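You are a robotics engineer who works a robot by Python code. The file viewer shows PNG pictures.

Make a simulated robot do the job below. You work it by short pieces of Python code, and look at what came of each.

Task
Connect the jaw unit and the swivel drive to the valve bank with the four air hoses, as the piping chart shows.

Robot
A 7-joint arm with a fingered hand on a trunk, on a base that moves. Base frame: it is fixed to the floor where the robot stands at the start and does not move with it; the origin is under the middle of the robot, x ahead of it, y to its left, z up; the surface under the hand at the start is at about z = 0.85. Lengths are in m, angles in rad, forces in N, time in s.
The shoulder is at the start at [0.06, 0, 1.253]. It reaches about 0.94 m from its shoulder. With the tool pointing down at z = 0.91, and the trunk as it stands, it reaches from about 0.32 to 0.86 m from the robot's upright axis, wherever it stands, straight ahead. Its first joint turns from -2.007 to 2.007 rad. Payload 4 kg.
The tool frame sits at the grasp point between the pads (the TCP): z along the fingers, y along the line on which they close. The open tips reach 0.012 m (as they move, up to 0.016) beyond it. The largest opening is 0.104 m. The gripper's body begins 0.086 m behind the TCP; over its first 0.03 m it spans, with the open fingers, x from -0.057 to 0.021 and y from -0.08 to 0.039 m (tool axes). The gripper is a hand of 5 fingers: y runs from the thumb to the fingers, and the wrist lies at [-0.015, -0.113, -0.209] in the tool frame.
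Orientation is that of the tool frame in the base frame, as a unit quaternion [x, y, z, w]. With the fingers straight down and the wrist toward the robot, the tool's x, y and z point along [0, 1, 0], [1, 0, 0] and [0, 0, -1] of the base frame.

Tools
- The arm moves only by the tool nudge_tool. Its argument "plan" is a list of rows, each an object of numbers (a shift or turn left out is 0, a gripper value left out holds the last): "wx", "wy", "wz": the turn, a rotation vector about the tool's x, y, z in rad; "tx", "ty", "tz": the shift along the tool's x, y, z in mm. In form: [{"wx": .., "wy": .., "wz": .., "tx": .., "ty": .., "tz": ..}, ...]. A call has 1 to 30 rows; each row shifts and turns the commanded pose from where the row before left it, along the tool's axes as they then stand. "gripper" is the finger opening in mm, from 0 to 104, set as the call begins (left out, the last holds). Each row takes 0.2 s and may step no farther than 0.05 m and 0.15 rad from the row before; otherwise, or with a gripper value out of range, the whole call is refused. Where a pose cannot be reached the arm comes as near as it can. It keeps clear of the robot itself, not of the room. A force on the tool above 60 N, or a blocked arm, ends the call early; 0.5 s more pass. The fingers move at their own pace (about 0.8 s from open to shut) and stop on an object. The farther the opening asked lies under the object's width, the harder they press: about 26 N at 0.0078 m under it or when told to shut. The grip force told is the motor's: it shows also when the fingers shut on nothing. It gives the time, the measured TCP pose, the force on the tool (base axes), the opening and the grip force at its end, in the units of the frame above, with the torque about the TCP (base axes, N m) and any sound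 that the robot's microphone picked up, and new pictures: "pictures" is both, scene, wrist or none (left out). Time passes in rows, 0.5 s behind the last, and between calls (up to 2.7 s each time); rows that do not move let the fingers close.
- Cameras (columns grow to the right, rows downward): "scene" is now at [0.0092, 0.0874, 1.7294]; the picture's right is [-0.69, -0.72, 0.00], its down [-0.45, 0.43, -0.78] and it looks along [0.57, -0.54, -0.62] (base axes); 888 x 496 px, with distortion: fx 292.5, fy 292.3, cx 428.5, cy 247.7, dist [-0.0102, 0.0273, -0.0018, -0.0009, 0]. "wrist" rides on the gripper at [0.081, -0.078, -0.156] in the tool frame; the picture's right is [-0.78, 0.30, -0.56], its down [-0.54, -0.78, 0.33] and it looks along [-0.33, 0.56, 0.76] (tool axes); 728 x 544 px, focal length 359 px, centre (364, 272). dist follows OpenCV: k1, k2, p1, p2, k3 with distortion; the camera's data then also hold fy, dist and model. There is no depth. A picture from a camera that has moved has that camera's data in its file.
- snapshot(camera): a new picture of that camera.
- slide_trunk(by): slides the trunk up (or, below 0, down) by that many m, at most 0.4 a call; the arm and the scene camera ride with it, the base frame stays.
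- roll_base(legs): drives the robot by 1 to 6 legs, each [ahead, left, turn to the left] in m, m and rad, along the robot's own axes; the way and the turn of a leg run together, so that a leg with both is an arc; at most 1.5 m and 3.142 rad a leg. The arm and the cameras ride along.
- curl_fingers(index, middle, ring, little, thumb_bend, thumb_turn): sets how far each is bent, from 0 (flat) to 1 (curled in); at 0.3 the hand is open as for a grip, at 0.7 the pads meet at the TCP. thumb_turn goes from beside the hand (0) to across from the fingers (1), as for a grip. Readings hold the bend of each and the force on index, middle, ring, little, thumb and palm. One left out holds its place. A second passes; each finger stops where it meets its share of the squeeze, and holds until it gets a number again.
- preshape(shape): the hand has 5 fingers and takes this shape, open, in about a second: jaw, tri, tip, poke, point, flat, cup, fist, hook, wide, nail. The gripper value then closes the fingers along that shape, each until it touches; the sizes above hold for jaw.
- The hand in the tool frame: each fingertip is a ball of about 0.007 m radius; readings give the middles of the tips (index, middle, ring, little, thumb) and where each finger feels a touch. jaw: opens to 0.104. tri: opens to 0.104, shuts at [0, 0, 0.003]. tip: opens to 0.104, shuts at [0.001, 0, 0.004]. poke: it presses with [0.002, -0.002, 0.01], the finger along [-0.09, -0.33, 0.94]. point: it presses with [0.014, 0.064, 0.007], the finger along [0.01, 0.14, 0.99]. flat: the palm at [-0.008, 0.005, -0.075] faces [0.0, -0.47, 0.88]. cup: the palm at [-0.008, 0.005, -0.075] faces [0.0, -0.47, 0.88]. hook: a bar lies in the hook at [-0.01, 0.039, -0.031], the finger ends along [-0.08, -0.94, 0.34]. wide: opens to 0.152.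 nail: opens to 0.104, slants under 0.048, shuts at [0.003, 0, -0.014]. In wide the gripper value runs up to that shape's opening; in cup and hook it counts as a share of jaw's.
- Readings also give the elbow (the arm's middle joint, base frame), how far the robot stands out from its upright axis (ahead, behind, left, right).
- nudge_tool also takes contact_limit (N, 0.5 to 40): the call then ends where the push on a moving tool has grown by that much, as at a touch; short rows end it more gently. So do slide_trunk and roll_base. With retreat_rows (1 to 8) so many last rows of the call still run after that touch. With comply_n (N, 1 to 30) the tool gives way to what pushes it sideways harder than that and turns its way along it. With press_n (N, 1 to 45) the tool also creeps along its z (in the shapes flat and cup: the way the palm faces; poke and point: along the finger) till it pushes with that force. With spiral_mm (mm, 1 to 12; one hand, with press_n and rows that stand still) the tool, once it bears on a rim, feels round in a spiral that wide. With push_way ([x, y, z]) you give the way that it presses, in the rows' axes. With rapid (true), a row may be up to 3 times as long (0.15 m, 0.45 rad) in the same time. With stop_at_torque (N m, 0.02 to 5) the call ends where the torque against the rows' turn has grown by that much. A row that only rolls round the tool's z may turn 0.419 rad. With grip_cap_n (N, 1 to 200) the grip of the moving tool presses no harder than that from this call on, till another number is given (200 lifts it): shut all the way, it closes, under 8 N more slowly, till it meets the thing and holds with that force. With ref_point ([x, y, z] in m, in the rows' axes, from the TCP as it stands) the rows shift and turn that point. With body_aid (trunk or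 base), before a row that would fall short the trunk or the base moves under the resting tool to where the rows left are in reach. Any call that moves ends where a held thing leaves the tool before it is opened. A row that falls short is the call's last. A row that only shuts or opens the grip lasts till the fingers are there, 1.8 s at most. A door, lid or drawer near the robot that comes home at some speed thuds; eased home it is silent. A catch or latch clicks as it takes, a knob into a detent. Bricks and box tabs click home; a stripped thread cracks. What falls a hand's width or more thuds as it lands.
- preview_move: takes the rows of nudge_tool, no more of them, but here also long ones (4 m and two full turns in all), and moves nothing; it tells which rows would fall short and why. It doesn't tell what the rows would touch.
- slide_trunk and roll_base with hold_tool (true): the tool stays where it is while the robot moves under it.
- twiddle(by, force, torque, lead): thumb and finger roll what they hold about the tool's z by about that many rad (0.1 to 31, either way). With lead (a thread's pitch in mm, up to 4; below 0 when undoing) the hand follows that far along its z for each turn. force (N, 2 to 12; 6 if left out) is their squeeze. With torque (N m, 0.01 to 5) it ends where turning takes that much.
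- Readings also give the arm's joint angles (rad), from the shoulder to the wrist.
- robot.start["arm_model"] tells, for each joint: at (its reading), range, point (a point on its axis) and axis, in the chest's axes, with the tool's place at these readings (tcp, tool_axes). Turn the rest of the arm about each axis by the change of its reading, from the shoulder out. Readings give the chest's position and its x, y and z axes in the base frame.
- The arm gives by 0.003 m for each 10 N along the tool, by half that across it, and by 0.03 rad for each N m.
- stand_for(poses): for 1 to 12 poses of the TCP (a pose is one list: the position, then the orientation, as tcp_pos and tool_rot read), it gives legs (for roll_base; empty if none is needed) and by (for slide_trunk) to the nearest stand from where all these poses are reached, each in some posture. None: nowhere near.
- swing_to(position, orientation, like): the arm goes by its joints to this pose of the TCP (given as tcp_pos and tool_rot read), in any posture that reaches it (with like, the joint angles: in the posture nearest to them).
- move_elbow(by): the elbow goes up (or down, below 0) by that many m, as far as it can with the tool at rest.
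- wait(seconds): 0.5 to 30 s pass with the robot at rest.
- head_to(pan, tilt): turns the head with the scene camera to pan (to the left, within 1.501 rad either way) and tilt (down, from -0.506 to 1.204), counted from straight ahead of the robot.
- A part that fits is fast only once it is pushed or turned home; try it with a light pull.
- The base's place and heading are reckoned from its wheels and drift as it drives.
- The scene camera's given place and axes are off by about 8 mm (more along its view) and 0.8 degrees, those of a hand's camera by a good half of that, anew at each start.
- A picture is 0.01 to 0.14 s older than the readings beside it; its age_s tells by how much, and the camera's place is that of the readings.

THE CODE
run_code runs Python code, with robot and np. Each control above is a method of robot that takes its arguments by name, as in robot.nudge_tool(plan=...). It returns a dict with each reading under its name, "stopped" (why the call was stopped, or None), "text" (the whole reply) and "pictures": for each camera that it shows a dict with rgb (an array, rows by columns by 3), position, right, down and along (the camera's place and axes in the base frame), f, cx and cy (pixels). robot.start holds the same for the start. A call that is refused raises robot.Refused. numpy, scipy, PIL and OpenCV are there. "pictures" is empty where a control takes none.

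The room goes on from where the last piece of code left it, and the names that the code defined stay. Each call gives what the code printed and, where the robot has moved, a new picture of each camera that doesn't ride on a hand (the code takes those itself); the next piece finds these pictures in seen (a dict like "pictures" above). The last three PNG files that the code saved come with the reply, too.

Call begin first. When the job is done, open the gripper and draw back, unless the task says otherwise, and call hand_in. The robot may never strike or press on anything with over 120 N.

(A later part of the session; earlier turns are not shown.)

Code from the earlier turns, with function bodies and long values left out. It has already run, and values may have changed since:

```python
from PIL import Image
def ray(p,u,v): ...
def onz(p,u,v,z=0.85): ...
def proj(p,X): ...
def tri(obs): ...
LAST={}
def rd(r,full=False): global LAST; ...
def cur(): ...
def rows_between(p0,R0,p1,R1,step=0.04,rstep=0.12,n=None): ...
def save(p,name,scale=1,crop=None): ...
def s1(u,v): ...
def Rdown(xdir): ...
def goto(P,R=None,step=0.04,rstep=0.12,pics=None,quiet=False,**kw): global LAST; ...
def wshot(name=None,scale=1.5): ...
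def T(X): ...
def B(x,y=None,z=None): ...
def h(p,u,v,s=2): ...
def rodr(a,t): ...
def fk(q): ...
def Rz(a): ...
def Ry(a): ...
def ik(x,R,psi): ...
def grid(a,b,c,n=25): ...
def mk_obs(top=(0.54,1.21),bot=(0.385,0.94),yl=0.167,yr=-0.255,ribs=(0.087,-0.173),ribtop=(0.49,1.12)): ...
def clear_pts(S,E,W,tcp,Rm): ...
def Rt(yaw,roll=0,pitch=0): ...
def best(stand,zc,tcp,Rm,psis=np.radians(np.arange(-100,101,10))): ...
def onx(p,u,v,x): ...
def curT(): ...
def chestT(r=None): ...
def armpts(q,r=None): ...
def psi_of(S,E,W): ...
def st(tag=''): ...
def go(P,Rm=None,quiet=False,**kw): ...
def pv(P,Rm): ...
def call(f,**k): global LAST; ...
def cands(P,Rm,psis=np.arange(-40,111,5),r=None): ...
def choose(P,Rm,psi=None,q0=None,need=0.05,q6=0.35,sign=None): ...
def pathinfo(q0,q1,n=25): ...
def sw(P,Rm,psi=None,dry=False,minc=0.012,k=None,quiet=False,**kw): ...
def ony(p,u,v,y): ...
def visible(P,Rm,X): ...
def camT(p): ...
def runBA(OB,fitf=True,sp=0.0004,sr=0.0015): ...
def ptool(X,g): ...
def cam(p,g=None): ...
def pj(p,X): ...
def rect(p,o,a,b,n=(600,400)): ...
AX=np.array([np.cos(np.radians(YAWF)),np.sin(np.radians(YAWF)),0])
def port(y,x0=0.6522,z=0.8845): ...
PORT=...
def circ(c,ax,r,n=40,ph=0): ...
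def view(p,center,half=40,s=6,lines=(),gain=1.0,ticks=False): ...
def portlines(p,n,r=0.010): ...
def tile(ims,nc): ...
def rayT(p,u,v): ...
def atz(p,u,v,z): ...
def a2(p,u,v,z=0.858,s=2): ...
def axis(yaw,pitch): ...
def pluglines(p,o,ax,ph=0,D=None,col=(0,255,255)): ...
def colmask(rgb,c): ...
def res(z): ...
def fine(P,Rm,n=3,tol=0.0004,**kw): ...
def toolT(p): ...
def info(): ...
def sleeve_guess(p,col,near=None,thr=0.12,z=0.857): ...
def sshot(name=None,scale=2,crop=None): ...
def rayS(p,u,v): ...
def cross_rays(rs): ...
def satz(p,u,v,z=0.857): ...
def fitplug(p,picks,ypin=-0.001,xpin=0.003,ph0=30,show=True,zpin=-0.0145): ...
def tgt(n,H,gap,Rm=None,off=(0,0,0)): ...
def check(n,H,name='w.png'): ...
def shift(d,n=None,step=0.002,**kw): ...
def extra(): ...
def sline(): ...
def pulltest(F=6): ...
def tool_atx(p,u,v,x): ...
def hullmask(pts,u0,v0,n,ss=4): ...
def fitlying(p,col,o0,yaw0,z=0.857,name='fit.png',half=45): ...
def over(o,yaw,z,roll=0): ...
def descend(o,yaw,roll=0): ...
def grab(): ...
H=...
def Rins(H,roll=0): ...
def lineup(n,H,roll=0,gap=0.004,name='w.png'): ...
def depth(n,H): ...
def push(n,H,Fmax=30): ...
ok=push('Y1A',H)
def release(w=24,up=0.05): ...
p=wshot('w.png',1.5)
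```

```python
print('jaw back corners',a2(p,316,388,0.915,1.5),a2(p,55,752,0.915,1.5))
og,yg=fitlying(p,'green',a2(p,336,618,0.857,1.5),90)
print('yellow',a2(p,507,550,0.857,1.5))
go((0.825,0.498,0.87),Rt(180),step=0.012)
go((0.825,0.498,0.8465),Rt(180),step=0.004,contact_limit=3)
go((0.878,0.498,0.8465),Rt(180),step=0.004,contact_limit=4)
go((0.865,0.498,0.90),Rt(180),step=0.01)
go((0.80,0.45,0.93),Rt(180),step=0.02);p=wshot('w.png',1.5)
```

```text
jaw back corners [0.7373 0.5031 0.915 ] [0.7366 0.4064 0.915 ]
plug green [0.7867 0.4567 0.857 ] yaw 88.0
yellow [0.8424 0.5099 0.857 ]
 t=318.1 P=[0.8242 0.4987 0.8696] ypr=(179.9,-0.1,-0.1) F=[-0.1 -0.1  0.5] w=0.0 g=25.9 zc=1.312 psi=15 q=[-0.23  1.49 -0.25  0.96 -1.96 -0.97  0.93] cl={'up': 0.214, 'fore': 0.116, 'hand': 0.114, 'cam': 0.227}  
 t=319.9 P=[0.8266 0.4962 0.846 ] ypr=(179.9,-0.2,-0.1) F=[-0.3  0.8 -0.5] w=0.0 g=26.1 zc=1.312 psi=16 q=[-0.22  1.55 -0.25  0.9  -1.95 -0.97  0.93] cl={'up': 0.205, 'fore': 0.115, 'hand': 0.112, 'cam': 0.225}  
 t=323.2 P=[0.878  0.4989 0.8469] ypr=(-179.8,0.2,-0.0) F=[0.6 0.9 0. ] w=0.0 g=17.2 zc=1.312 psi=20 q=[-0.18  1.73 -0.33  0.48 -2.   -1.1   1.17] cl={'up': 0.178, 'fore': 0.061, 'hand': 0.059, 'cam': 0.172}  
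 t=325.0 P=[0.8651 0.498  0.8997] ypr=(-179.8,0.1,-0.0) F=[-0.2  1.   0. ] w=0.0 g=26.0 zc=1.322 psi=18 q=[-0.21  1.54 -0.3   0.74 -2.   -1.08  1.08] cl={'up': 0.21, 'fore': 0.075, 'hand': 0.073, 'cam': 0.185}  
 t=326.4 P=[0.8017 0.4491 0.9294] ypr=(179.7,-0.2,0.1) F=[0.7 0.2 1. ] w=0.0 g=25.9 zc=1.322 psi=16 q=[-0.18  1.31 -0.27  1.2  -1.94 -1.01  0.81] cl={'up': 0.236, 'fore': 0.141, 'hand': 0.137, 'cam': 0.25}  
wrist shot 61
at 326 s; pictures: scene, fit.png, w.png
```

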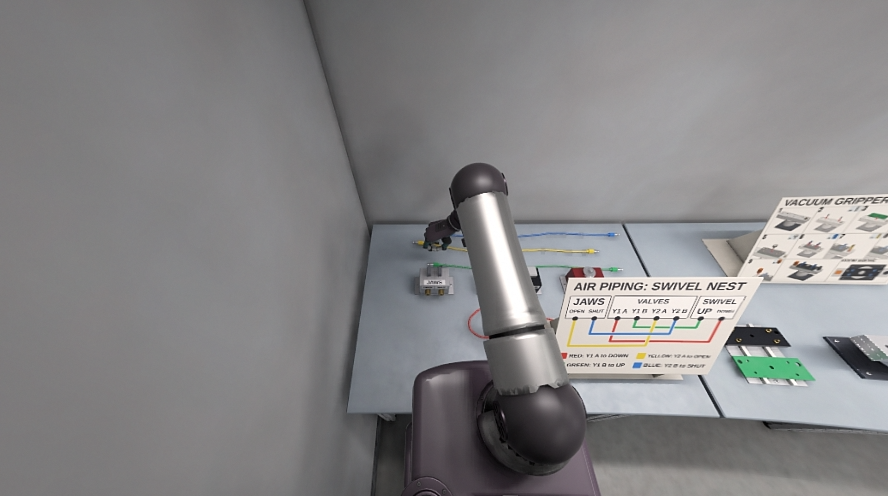

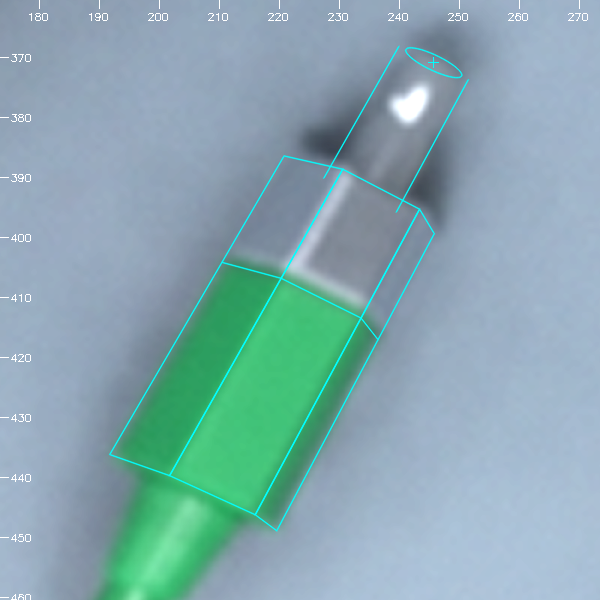

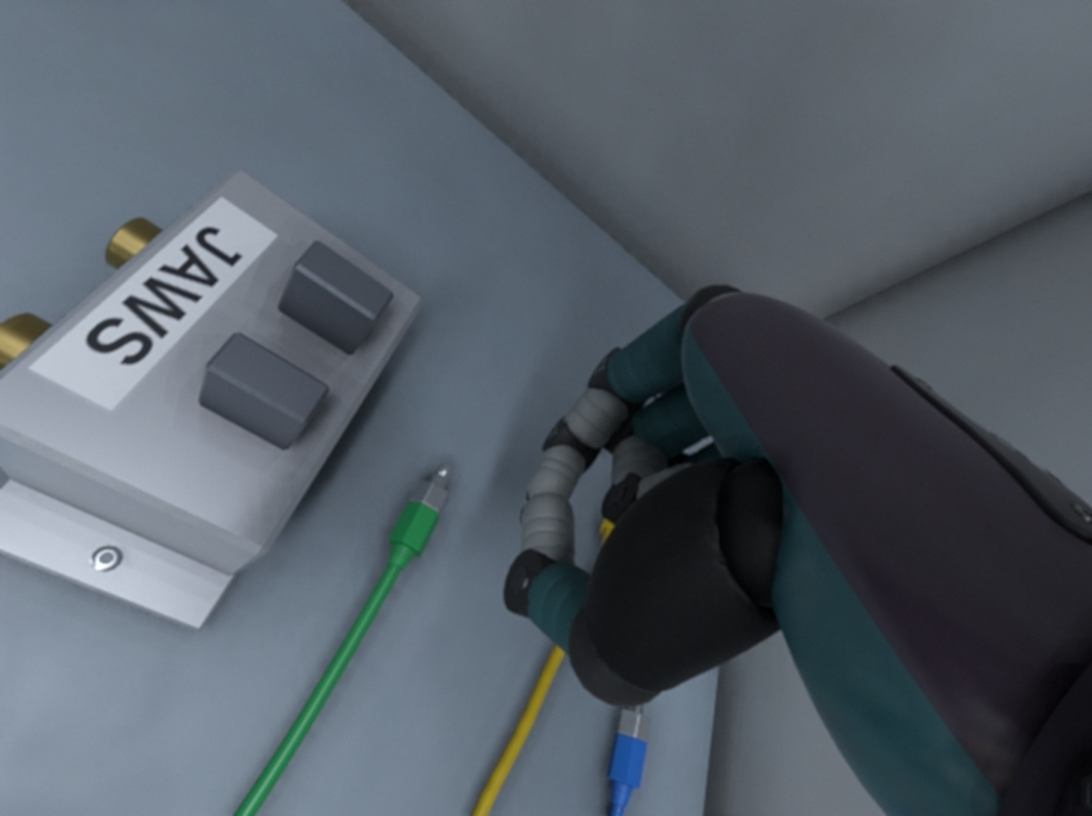

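```python
print('yellow hose',a2(p,558,655,0.853,1.5),a2(p,484,810,0.853,1.5),a2(p,607,528,0.857,1.5))
go((0.771,0.443,0.91),Rt(180),step=0.008,contact_limit=3)
go((0.770,0.443,0.87),Rt(180),step=0.005,contact_limit=3)
if not LAST['stopped']:
    go((0.770,0.443,0.8465),Rt(180),step=0.003,contact_limit=3);info()
if not LAST['stopped']:
    go((0.812,0.443,0.8465),Rt(180),step=0.004,contact_limit=4)
    go((0.800,0.443,0.90),Rt(180),step=0.01)
    go((0.80,0.44,0.96),Rt(180),step=0.02)
p=wshot('w.png',1.5)
```

```text
yellow hose [0.8757 0.4286 0.853 ] [0.8614 0.3663 0.853 ] [0.8821 0.495  0.857 ]
 t=328.3 P=[0.7698 0.4431 0.9095] ypr=(-179.8,0.0,0.0) F=[0.9 0.6 0.4] w=0.0 g=26.0 zc=1.322 psi=15 q=[-0.17  1.31 -0.25  1.3  -1.91 -0.96  0.7 ] cl={'up': 0.234, 'fore': 0.171, 'hand': 0.168, 'cam': 0.246}  
 t=330.4 P=[0.7711 0.4414 0.8708] ypr=(179.9,0.2,-0.0) F=[-0.1  0.4 -0.3] w=0.0 g=25.8 zc=1.322 psi=15 q=[-0.16  1.41 -0.24  1.23 -1.88 -0.94  0.68] cl={'up': 0.218, 'fore': 0.172, 'hand': 0.166, 'cam': 0.26}  
 t=332.7 P=[0.7681 0.445  0.8453] ypr=(179.9,0.2,-0.0) F=[ 0.9  0.  -0.7] w=0.0 g=26.1 zc=1.322 psi=15 q=[-0.16  1.47 -0.23  1.18 -1.87 -0.92  0.67] cl={'up': 0.209, 'fore': 0.173, 'hand': 0.169, 'cam': 0.269}  
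{'gripper_width': 0.0, 'grasp_force': 26.1, 'finger forces': [0.0, 0.0, 0.1, 0.0, 0.0, 0.1]} [[0.003, 0.0031, -0.0151], [-0.008, -0.003, -0.0589]] [0.0026, -0.0061, -0.0151]
 t=335.4 P=[0.8108 0.442  0.8479] ypr=(179.9,-0.4,-0.2) F=[-0.5 -1.   0.2] w=0.0 g=26.1 zc=1.322 psi=18 q=[-0.15  1.54 -0.28  0.98 -1.91 -0.99  0.8 ] cl={'up': 0.198, 'fore': 0.131, 'hand': 0.128, 'cam': 0.241}  
 t=337.0 P=[0.8011 0.4442 0.8997] ypr=(-179.9,-0.3,0.4) F=[-0.2 -0.6  0. ] w=0.0 g=26.0 zc=1.322 psi=18 q=[-0.18  1.39 -0.29  1.14 -1.91 -1.02  0.77] cl={'up': 0.223, 'fore': 0.14, 'hand': 0.137, 'cam': 0.251}  
 t=338.2 P=[0.8005 0.439  0.9579] ypr=(-179.8,0.2,-0.3) F=[0.4 0.5 0.4] w=0.0 g=26.0 zc=1.322 psi=19 q=[-0.2   1.25 -0.34  1.24 -1.94 -1.07  0.82] cl={'up': 0.247, 'fore': 0.14, 'hand': 0.137, 'cam': 0.246}  
wrist shot 62
at 338 s; pictures: scene, w.png
```

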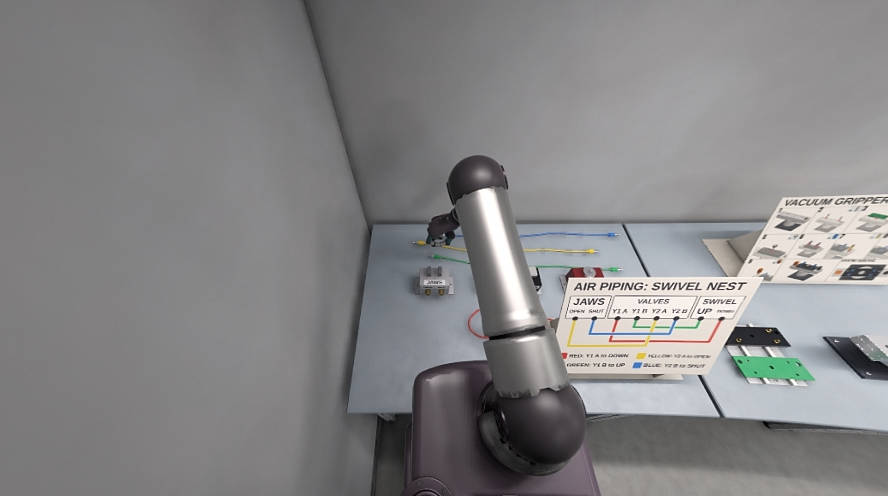

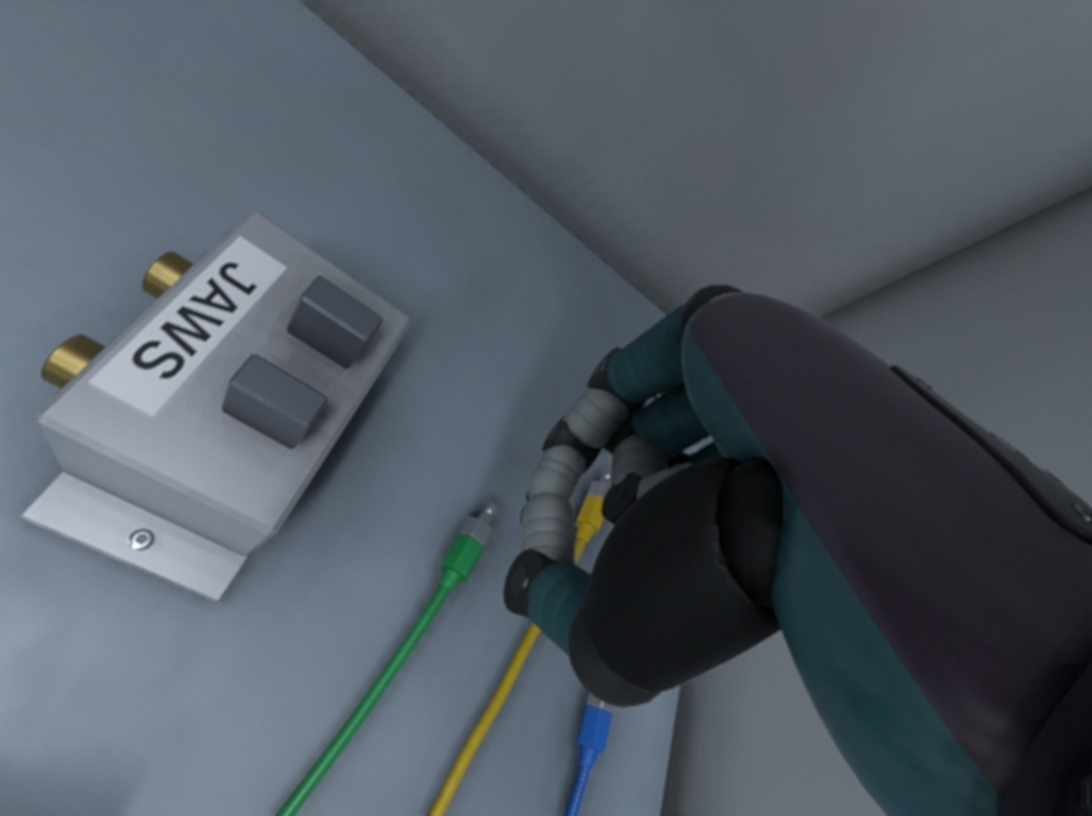

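```python
o0=a2(p,470,541,0.857,1.5);t=a2(p,491,507,0.857,1.5);yaw0=np.degrees(np.arctan2(*(t-o0)[1::-1]));print(o0,yaw0)
o,yaw=fitlying(p,'green',o0,yaw0,name=None)
sw((0.81,0.45,1.00),Rt(135),psi=5,sign=-1)
call('nudge_tool',plan=[{}]*3,gripper=28)
sw((0.82,0.45,0.98),Rt(yaw),psi=0,sign=-1)
P,Rm=over(o,yaw,0.90);go(P,Rm,step=0.01,contact_limit=4)
p=wshot('w.png',1.2);o,yaw=fitlying(p,'green',o,yaw)
```

```text
[0.8234 0.4536 0.857 ] 80.4942494995865
plug green [0.8235 0.4526 0.857 ] yaw 83.4
plan psi 5 [-0.14  1.01 -0.1   1.59 -1.57 -0.47  1.02] {'up': 0.247, 'fore': 0.14, 'hand': 0.114, 'cam': 0.244} zmin 0.961 dev [0.013 0.007 0.001]
 t=339.7 P=[0.8099 0.4505 0.9998] ypr=(134.9,0.1,-0.1) F=[ 1.1  0.1 -0.1] w=0.0 g=26.0 zc=1.322 psi=6 q=[-0.16  1.01 -0.12  1.6  -1.55 -0.48  1.02] cl={'up': 0.272, 'fore': 0.215, 'hand': 0.123, 'cam': 0.262}  
plan psi 0 [-0.27  1.03 -0.    1.65  1.01 -0.27 -0.68] {'up': 0.271, 'fore': 0.216, 'hand': 0.08, 'cam': 0.176} zmin 0.980 dev [0.057 0.017 0.028]
 t=345.4 P=[0.8191 0.4509 0.9798] ypr=(83.3,0.1,0.1) F=[-0.9 -0.2  0. ] w=0.027 g=0.0 zc=1.322 psi=0 q=[-0.27  1.03  0.    1.66  0.99 -0.27 -0.66] cl={'up': 0.279, 'fore': 0.251, 'hand': 0.147, 'cam': 0.175}  
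 t=349.1 P=[0.8233 0.4441 0.8996] ypr=(83.3,-0.1,-0.1) F=[ 0.3  0.2 -0.2] w=0.027 g=0.2 zc=1.321 psi=-6 q=[-0.18  1.24  0.1   1.54  0.82 -0.38 -0.57] cl={'up': 0.245, 'fore': 0.239, 'hand': 0.143, 'cam': 0.181}  
wrist shot 63
plug green [0.8226 0.4566 0.857 ] yaw 81.3
at 349 s; pictures: scene, w.png, fit.png
```

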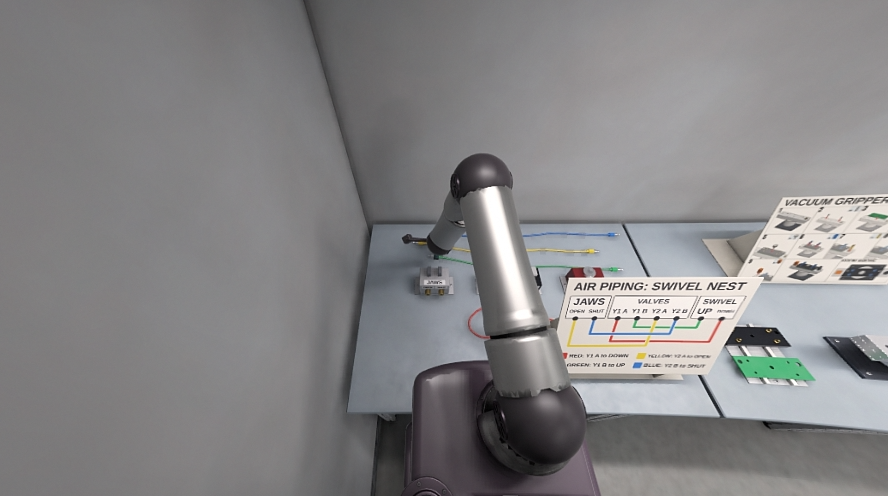

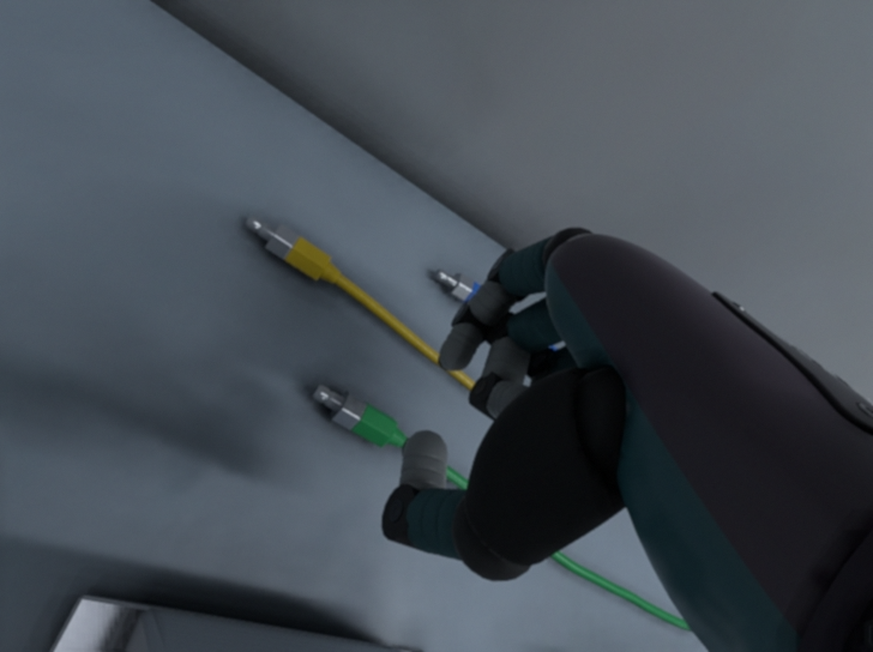

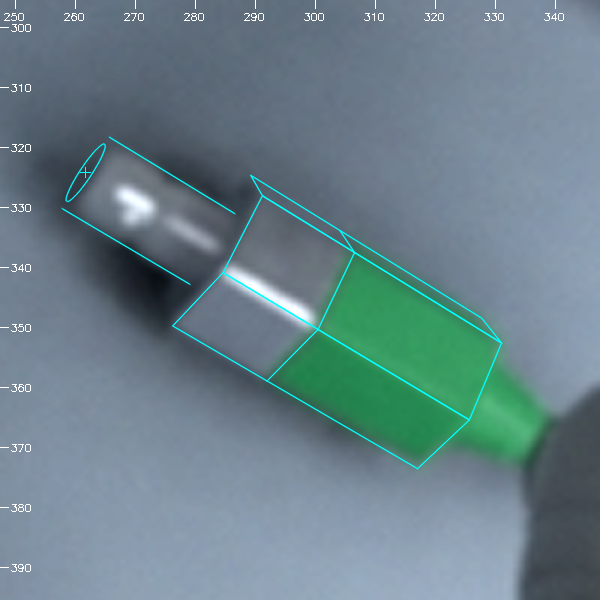

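```python
P,Rm=over(o,yaw,0.875);go(P,Rm,step=0.006,contact_limit=3)
p=wshot();o,yaw=fitlying(p,'green',o,yaw)
if descend(o,yaw): p=grab()
```

```text
t=350.6 P=[0.8226 0.4492 0.8747] ypr=(81.2,-0.1,-0.3) F=[ 0.2 -0.1 -0.1] w=0.027 g=0.0 zc=1.321 psi=-5 q=[-0.21  1.31  0.09  1.48  0.86 -0.4  -0.56] cl={'up': 0.24, 'fore': 0.242, 'hand': 0.145, 'cam': 0.174}  
wrist shot 64
plug green [0.8227 0.4572 0.857 ] yaw 85.2
t=355.0 pos=[0.9074 0.2296 0.8424] rot=[0.815 0.58  0.003 0.   ] F=[-0.2, -0.3, 0.1] T=[0.05, -0.02, 0.01] w=0.0283 g=0.0 stopped=stopped in row 12: the force on the tool changed by as much as was asked; the commanded pose now lies on the row's line, as far along as the tool got
 t=355.0 P=[0.821  0.4495 0.8424] ypr=(85.4,0.3,0.2) F=[-0.1 -0.3  0.1] w=0.0283 g=0.0 zc=1.321 psi=-9 q=[-0.15  1.4   0.14  1.43  0.67 -0.42 -0.51] cl={'up': 0.217, 'fore': 0.222, 'hand': 0.143, 'cam': 0.179} STOP stopped in row 12: the force on the tool changed by as much as was asked; the commanded pose now lies on the row's line, as far along as the tool got 
{'gripper_width': 0.0283, 'grasp_force': 0.0, 'finger forces': [0.3, 0.0, 0.0, 0.0, 0.0, 0.1], 'touch': [[0.0055, 0.0185, -0.0068], None, None, None, None]} [[0.0027, 0.0221, -0.0136], [-0.0089, -0.004, -0.0469]] [0.0015, -0.022, -0.015]
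P=[0.8222 0.4501 0.8421] F=[-1.3 -0.3  5.3] w=0.0097 g=25.8 ff=(23.8, 23.7) tips=(0.0039, 0.0031)  
{'gripper_width': 0.0097, 'grasp_force': 25.8, 'finger forces': [23.8, 0.0, 0.0, 0.0, 23.7, 0.0], 'touch': [[0.003, 0.0067, -0.0146], None, None, None, [0.0037, -0.0097, -0.0141]]} [[0.0039, 0.0099, -0.0149], [-0.0093, -0.004, -0.0564]] [0.0031, -0.0134, -0.0164]
P=[0.8225 0.4492 0.864 ] F=[-0.5  0.3  0.1] w=0.0087 g=25.8 ff=(21.0, 21.0) tips=(0.0037, 0.0031)  
{'gripper_width': 0.0087, 'grasp_force': 25.8, 'finger forces': [21.0, 0.0, 0.0, 0.0, 21.0, 0.0], 'touch': [[0.003, 0.0056, -0.0147], None, None, None, [0.003, -0.0081, -0.0139]]} [[0.0037, 0.0105, -0.014], [-0.0092, -0.0017, -0.0579]] [0.0031, -0.0134, -0.0164]
wrist shot 65
at 359 s; pictures: scene, fit.png, hand.png
```

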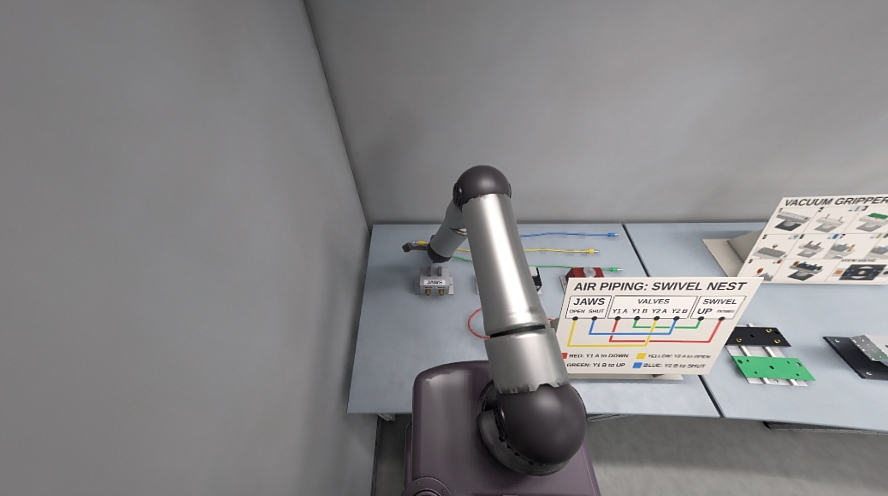

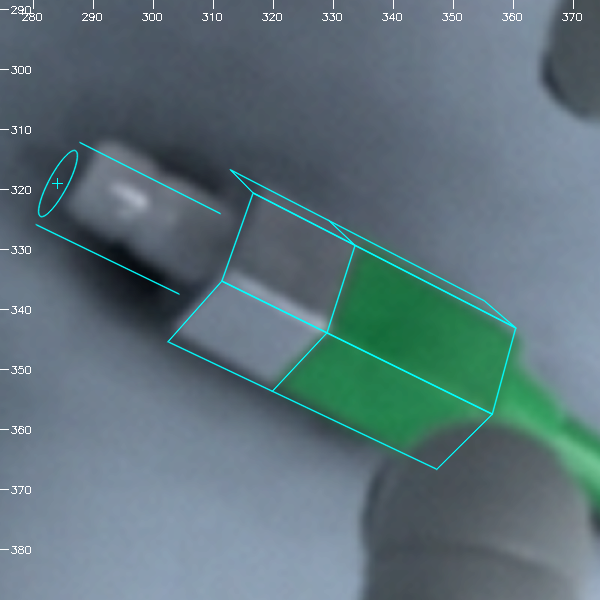

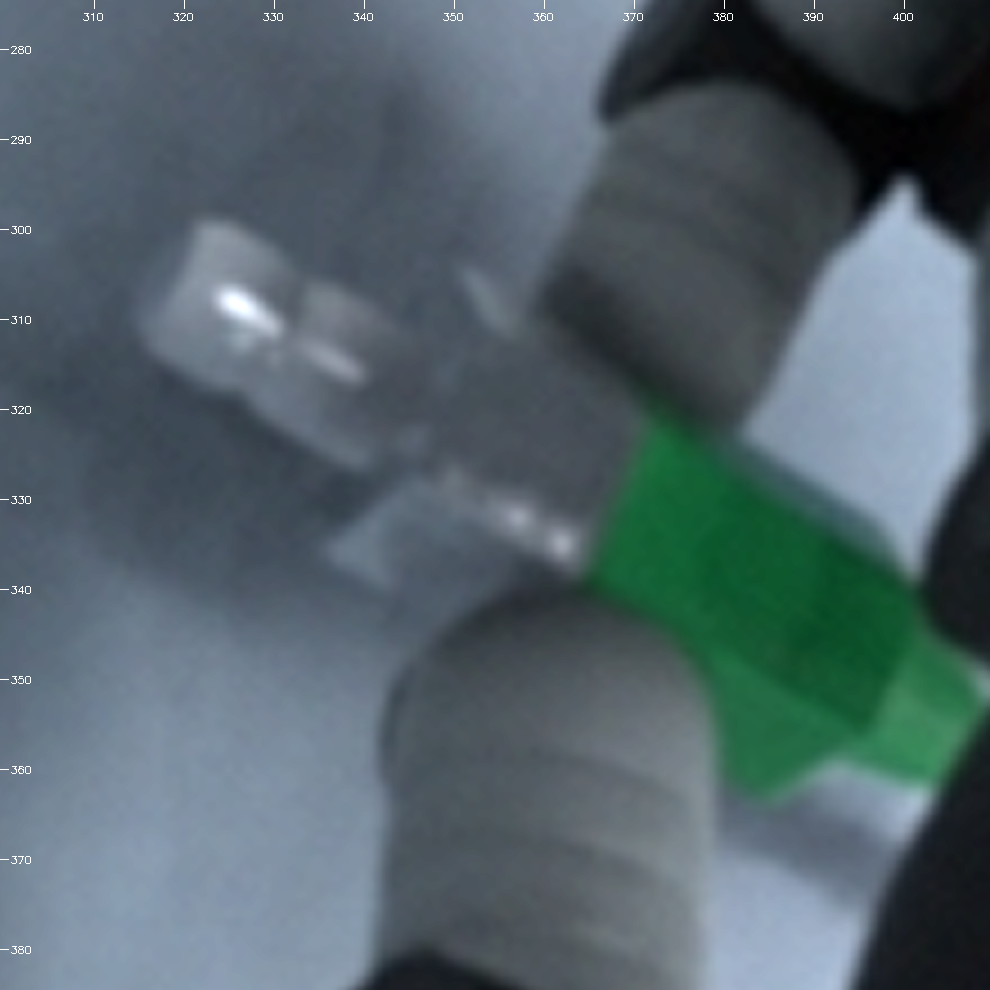

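```python
go((0.83,0.43,0.97),Rt(88),step=0.015)
sw((0.83,0.38,1.12),Rt(90),psi=0,q6=0)
go((0.83,0.33,1.25),Rt(90),step=0.02)
call('slide_trunk',by=0.07);st()
go((0.81,0.28,1.46),Rt(90),step=0.015)
go((0.79,0.30,1.59),Rt(90),step=0.012);info()
p=wshot('w.png',1.2)
```

```text
t=361.3 P=[0.8281 0.432  0.9698] ypr=(87.8,0.1,-0.1) F=[-0.3  0.  -0.3] w=0.0086 g=25.7 zc=1.314 psi=-2 q=[-0.17  1.03  0.05  1.64  0.78 -0.24 -0.61] cl={'up': 0.265, 'fore': 0.24, 'hand': 0.134, 'cam': 0.199}  
plan psi 0 [-0.08  0.67  0.    1.74 -0.48  0.1   0.54] {'up': 0.265, 'fore': 0.233, 'hand': 0.12, 'cam': 0.2} zmin 0.971 dev [0.01  0.024 0.005]
 t=363.7 P=[0.8291 0.3795 1.1203] ypr=(90.0,0.1,-0.2) F=[1.5 0.2 1.1] w=0.0086 g=26.0 zc=1.314 psi=0 q=[-0.09  0.66 -0.    1.74 -0.43  0.1   0.49] cl={'up': 0.294, 'fore': 0.239, 'hand': 0.131, 'cam': 0.218}  
 t=365.6 P=[0.8295 0.3308 1.2494] ypr=(90.1,0.1,-0.2) F=[-0.5  0.2  0.7] w=0.0085 g=25.5 zc=1.314 psi=-9 q=[ 0.29  0.45  0.35  1.66 -0.31  0.43  0.22] cl={'up': 0.299, 'fore': 0.239, 'hand': 0.13, 'cam': 0.218}  
 t=367.2 P=[0.8293 0.33   1.3199] ypr=(90.1,-0.1,0.2) F=[-0.3 -0.5 -0.7] w=0.0084 g=25.7 zc=1.384 psi=-9 q=[ 0.3   0.45  0.36  1.66 -0.35  0.42  0.24] cl={'up': 0.331, 'fore': 0.24, 'hand': 0.131, 'cam': 0.219}  
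 t=369.8 P=[0.8107 0.2805 1.458 ] ypr=(90.1,-0.2,0.3) F=[0.1 0.2 0.7] w=0.0081 g=25.9 zc=1.382 psi=-9 q=[ 0.52  0.28  0.5   1.47 -0.11  0.78 -0.05] cl={'up': 0.33, 'fore': 0.259, 'hand': 0.149, 'cam': 0.238}  
 t=373.6 P=[0.7897 0.3001 1.5923] ypr=(90.0,0.3,-0.2) F=[ 0.4  0.6 -0.4] w=0.0084 g=26.2 zc=1.382 psi=-9 q=[ 0.48  0.23  0.5   1.14 -0.09  1.15 -0.02] cl={'up': 0.33, 'fore': 0.278, 'hand': 0.17, 'cam': 0.258}  
{'gripper_width': 0.0084, 'grasp_force': 26.2, 'finger forces': [21.2, 0.0, 0.1, 0.0, 21.1, 0.0], 'touch': [[0.0033, 0.0062, -0.0148], None, None, None, [0.0039, -0.0078, -0.013]]} [[0.0037, 0.0105, -0.014], [-0.0092, -0.0017, -0.0579]] [0.0038, -0.0131, -0.0158]
wrist shot 66
at 374 s; pictures: scene, w.png
```

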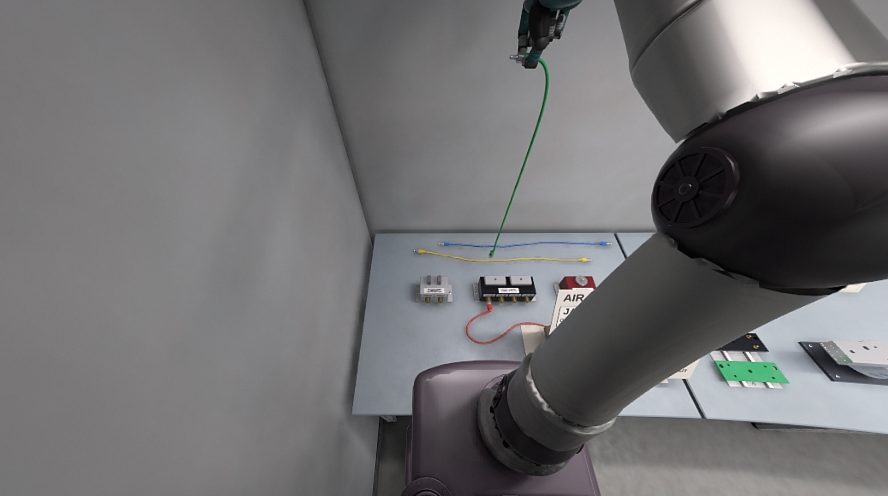

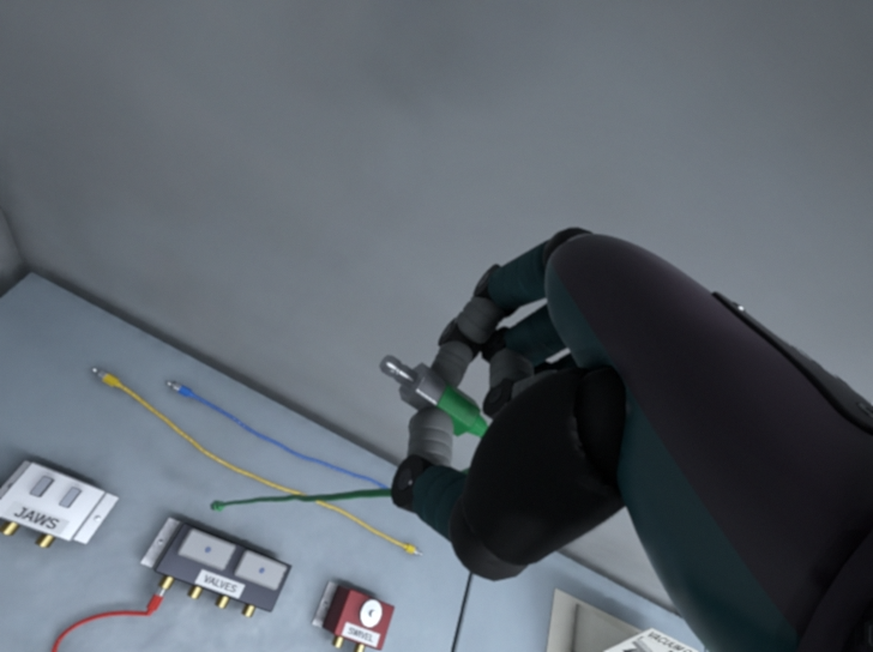

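```python
go((0.72,0.40,1.60),Rt(88),step=0.012)
go((0.565,0.595,1.59),Rt(80),step=0.01)
call('wait',seconds=2)
call('slide_trunk',by=-0.09);st()
go((0.57,0.53,1.45),Rt(78),step=0.008)
go((0.585,0.44,1.39),Rt(72),step=0.01)
call('slide_trunk',by=-0.11);st()
go((0.63,0.36,1.22),Rt(58),step=0.012)
p=wshot('w.png',1.2)
```

```text
t=380.7 P=[0.7222 0.4002 1.6004] ypr=(87.9,0.1,-0.1) F=[ 0.4 -1.  -0.5] w=0.0084 g=26.5 zc=1.383 psi=-1 q=[ 0.35  0.02  0.55  1.33 -0.16  1.17  0.24] cl={'up': 0.332, 'fore': 0.311, 'hand': 0.24, 'cam': 0.231}  
 t=386.9 P=[0.5637 0.5943 1.5886] ypr=(79.9,-0.5,0.1) F=[ 0.4 -0.5  0.5] w=0.0084 g=25.9 zc=1.384 psi=8 q=[ 0.2  -0.1   1.08  1.43 -0.47  1.43  1.04] cl={'up': 0.332, 'fore': 0.098, 'hand': 0.098, 'cam': 0.026}  
 t=391.2 P=[0.5639 0.5952 1.4998] ypr=(79.9,-0.5,0.1) F=[ 0.  -0.5  0.2] w=0.0084 g=25.9 zc=1.294 psi=9 q=[ 0.24 -0.1   1.1   1.42 -0.46  1.43  1.03] cl={'up': 0.291, 'fore': 0.098, 'hand': 0.098, 'cam': 0.025}  
 t=395.1 P=[0.5697 0.5297 1.4491] ypr=(78.5,0.2,-0.0) F=[ 0.9 -0.1 -0.3] w=0.0083 g=26.6 zc=1.294 psi=16 q=[ 0.07 -0.27  0.69  1.7  -0.31  1.22  0.89] cl={'up': 0.291, 'fore': 0.162, 'hand': 0.162, 'cam': 0.091}  
 t=398.1 P=[0.5843 0.4392 1.3887] ypr=(71.9,0.2,-0.3) F=[-0.2 -0.1 -0.6] w=0.0082 g=26.1 zc=1.294 psi=8 q=[-0.18 -0.31  0.3   1.95 -0.4   1.05  0.92] cl={'up': 0.291, 'fore': 0.239, 'hand': 0.239, 'cam': 0.175}  
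 t=400.1 P=[0.5839 0.4416 1.2805] ypr=(71.9,0.2,-0.1) F=[-0.3  0.8 -0.3] w=0.0082 g=26.5 zc=1.186 psi=8 q=[-0.2  -0.31  0.28  1.95 -0.42  1.05  0.93] cl={'up': 0.246, 'fore': 0.238, 'hand': 0.238, 'cam': 0.173}  
 t=403.7 P=[0.6312 0.3597 1.2187] ypr=(58.0,-0.0,0.4) F=[ 0.5 -0.3 -0.6] w=0.0082 g=26.7 zc=1.187 psi=3 q=[-0.06 -0.18  0.22  2.05 -0.56  0.88  1.11] cl={'up': 0.246, 'fore': 0.291, 'hand': 0.158, 'cam': 0.245}  
wrist shot 67
at 404 s; pictures: scene, w.png
```

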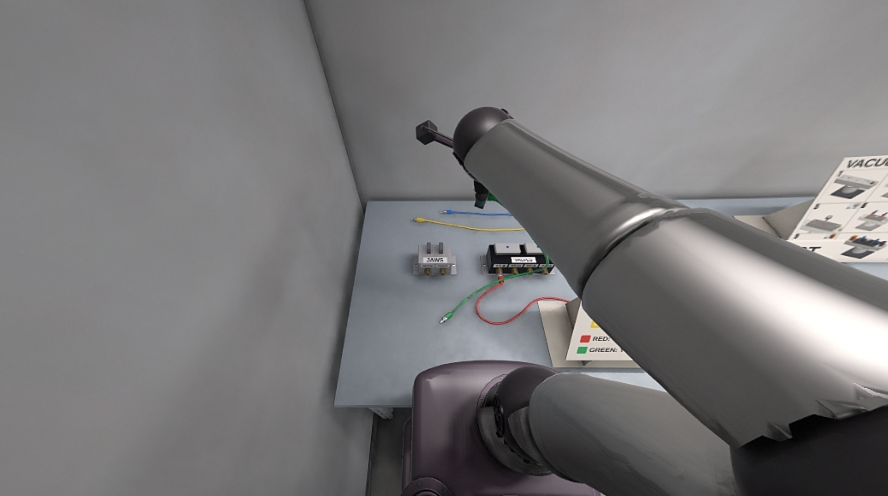

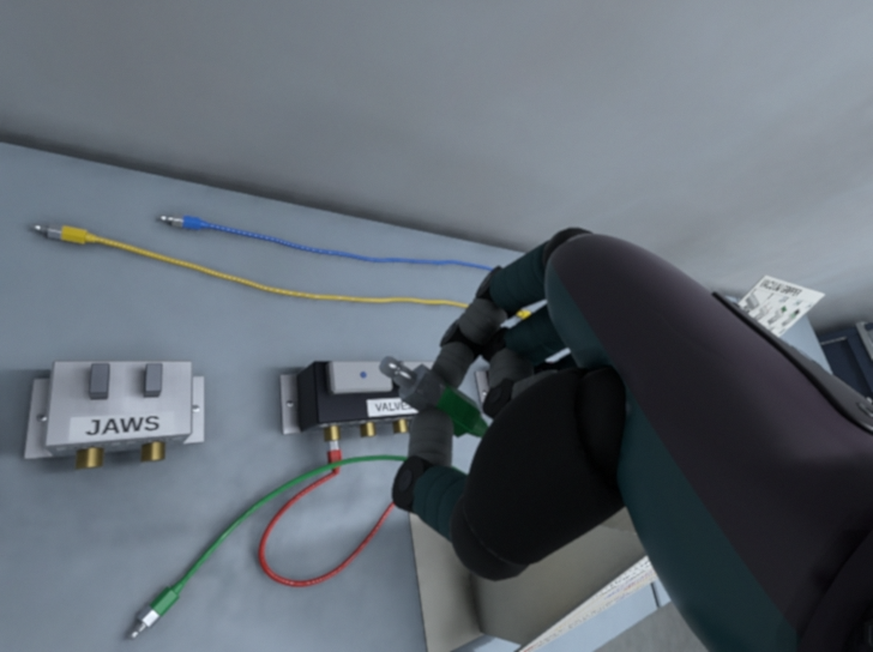

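```python
go((0.59,0.37,1.27),Rt(35),step=0.015)
sw((0.61,0.32,1.17),Rt(15),psi=35,sign=1)
sw((0.64,0.25,1.08),Rt(0),psi=55,sign=1);info()
p=wshot('w.png',1.2)
```

```text
t=405.2 P=[0.5903 0.369  1.2698] ypr=(35.0,-0.2,-0.0) F=[-1.  -0.1  1.1] w=0.0082 g=26.1 zc=1.187 psi=6 q=[-0.05 -0.21  0.35  1.91 -0.58  1.32  1.47] cl={'up': 0.246, 'fore': 0.246, 'hand': 0.173, 'cam': 0.235}  
plan psi 35 [-1.7   0.52 -1.71  2.02 -0.13  1.02  1.38] {'up': 0.194, 'fore': 0.199, 'hand': 0.109, 'cam': 0.235} zmin 1.117 dev [0.008 0.006 0.091]
Traceback (most recent call last):
  File "code80", line 3, in <module>
    sw((0.61,0.32,1.17),Rt(15),psi=35,sign=1)
    ~~^^^^^^^^^^^^^^^^^^^^^^^^^^^^^^^^^^^^^^^
  File "code22", line 30, in sw
    call('swing_to',position=[float(a) for a in B(P)],orientation=[float(a) for a in Rot.from_matrix(RT.T@Rm).as_quat()],like=[float(a) for a in k['q']])
    ~~~~^^^^^^^^^^^^^^^^^^^^^^^^^^^^^^^^^^^^^^^^^^^^^^^^^^^^^^^^^^^^^^^^^^^^^^^^^^^^^^^^^^^^^^^^^^^^^^^^^^^^^^^^^^^^^^^^^^^^^^^^^^^^^^^^^^^^^^^^^^^^^^^^^
  File "code20", line 26, in call
    LAST=getattr(robot,f)(**k);return LAST
Refused: it found no way there; nothing moved
at 405 s; pictures: scene
```

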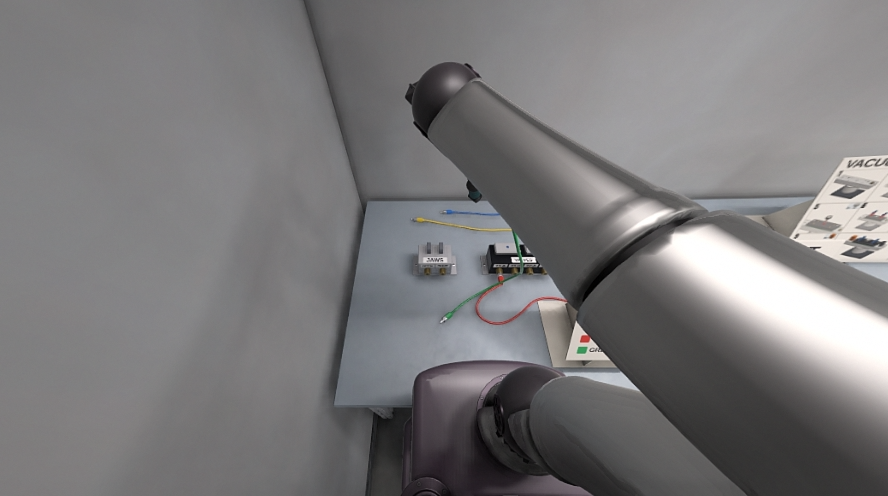

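```python
go((0.635,0.31,1.13),Rt(30),step=0.015)
sw((0.65,0.27,1.09),Rt(15),psi=30,sign=1)
sw((0.66,0.22,1.05),Rt(0),psi=55,sign=1);info()
p=wshot('w.png',1.2)
```

```text
t=408.5 P=[0.6356 0.3107 1.1303] ypr=(29.6,-0.1,-0.5) F=[-0.8 -0.2 -0.9] w=0.0081 g=25.2 zc=1.187 psi=-1 q=[ 0.04  0.06  0.29  2.1  -0.8   0.96  1.77] cl={'up': 0.246, 'fore': 0.238, 'hand': 0.105, 'cam': 0.268}  
plan psi 30 [-1.16  0.53 -1.24  2.05 -0.19  0.73  1.44] {'up': 0.205, 'fore': 0.187, 'hand': 0.09, 'cam': 0.229} zmin 1.051 dev [0.023 0.007 0.056]
 t=412.3 P=[0.6496 0.2699 1.0888] ypr=(15.2,-0.0,0.1) F=[0.2 0.5 0. ] w=0.0075 g=25.9 zc=1.185 psi=30 q=[-1.17  0.52 -1.25  2.05 -0.2   0.74  1.45] cl={'up': 0.206, 'fore': 0.201, 'hand': 0.091, 'cam': 0.234}  
plan psi 55 [-1.    0.96 -1.38  1.97  0.43  0.8   1.11] {'up': 0.125, 'fore': 0.13, 'hand': 0.083, 'cam': 0.206} zmin 1.050 dev [0.005 0.    0.   ]
 t=413.9 P=[0.6595 0.2198 1.0498] ypr=(0.0,-0.2,0.1) F=[-0.2 -0.3 -0.6] w=0.0074 g=26.1 zc=1.185 psi=54 q=[-1.    0.95 -1.38  1.97  0.4   0.8   1.13] cl={'up': 0.127, 'fore': 0.132, 'hand': 0.086, 'cam': 0.206}  
{'gripper_width': 0.0074, 'grasp_force': 26.1, 'finger forces': [22.2, 0.0, 0.0, 0.1, 22.2, 0.1], 'touch': [[0.0041, 0.0063, -0.015], None, None, None, [0.0028, -0.0084, -0.0148]]} [[0.0041, 0.0098, -0.0149], [-0.0092, -0.0017, -0.0579]] [0.0033, -0.0132, -0.0158]
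wrist shot 68
at 414 s; pictures: scene, w.png
```

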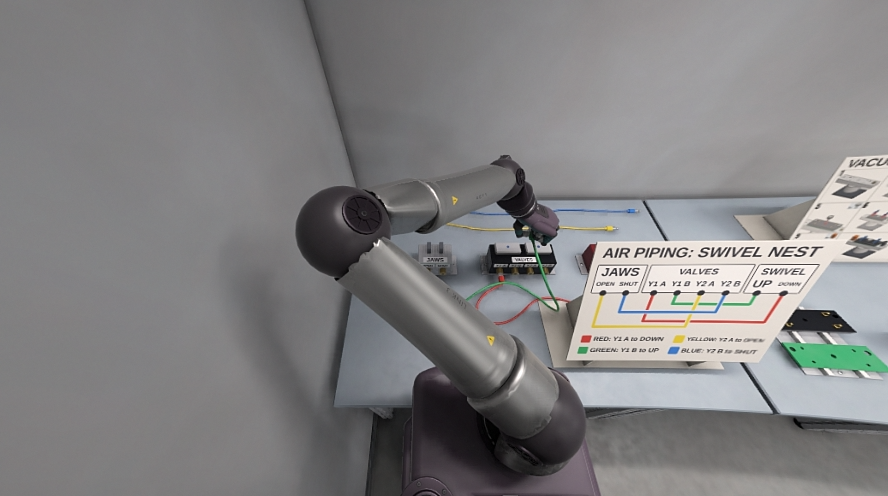

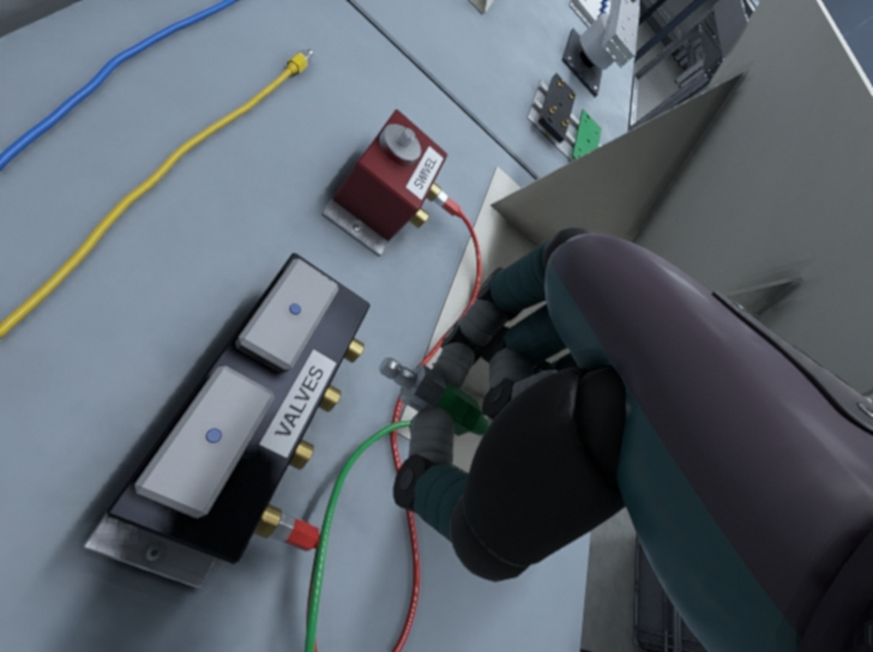

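```python
sw((0.68,0.11,1.00),Rt(0),psi=75,sign=1);wshot('w2.png',1.0)
sw((0.67,0.01,0.96),Rt(0),psi=80,sign=1)
sw((0.638,-0.041,0.93),Rt(0),psi=82,sign=1);info()
p=wshot('w.png',1.2);Image.fromarray(view(p,(355,330),55,9,[],1.5,True)).save('hand.png')
```

```text
plan psi 75 [-0.68  1.32 -1.46  1.87  1.04  0.82  0.56] {'up': 0.125, 'fore': 0.087, 'hand': 0.076, 'cam': 0.186} zmin 1.000 dev [0.002 0.005 0.001]
 t=415.4 P=[0.6801 0.1098 1.0003] ypr=(0.1,0.2,-0.3) F=[-0.8 -0.6 -0.4] w=0.0073 g=26.2 zc=1.186 psi=71 q=[-0.68  1.27 -1.42  1.88  0.99  0.77  0.58] cl={'up': 0.158, 'fore': 0.086, 'hand': 0.075, 'cam': 0.186}  
wrist shot 69
plan psi 80 [-0.4   1.46 -1.43  1.78  1.32  0.78  0.28] {'up': 0.158, 'fore': 0.052, 'hand': 0.063, 'cam': 0.186} zmin 0.960 dev [0.004 0.001 0.001]
 t=417.4 P=[0.6709 0.0103 0.9589] ypr=(0.1,0.2,-0.0) F=[0.5 0.3 0.4] w=0.0072 g=25.6 zc=1.185 psi=75 q=[-0.39  1.39 -1.38  1.79  1.25  0.72  0.3 ] cl={'up': 0.211, 'fore': 0.05, 'hand': 0.062, 'cam': 0.186}  
plan psi 82 [-0.26  1.53 -1.4   1.78  1.52  0.75  0.08] {'up': 0.182, 'fore': 0.034, 'hand': 0.046, 'cam': 0.165} zmin 0.930 dev [0.001 0.    0.   ]
 t=418.4 P=[ 0.638  -0.0401  0.9295] ypr=(0.2,0.2,-0.1) F=[0.2 0.1 0.3] w=0.0072 g=26.2 zc=1.181 psi=76 q=[-0.25  1.44 -1.34  1.78  1.44  0.68  0.08] cl={'up': 0.181, 'fore': 0.028, 'hand': 0.044, 'cam': 0.164}  
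{'gripper_width': 0.0072, 'grasp_force': 26.2, 'finger forces': [22.1, 0.0, 0.1, 0.1, 22.2, 0.1], 'touch': [[0.0044, 0.0059, -0.015], None, None, None, [0.0025, -0.008, -0.015]]} [[0.0043, 0.01, -0.0139], [-0.0092, -0.0017, -0.0579]] [0.0032, -0.0114, -0.0157]
wrist shot 70
at 418 s; pictures: scene, w2.png, w.png, hand.png
```

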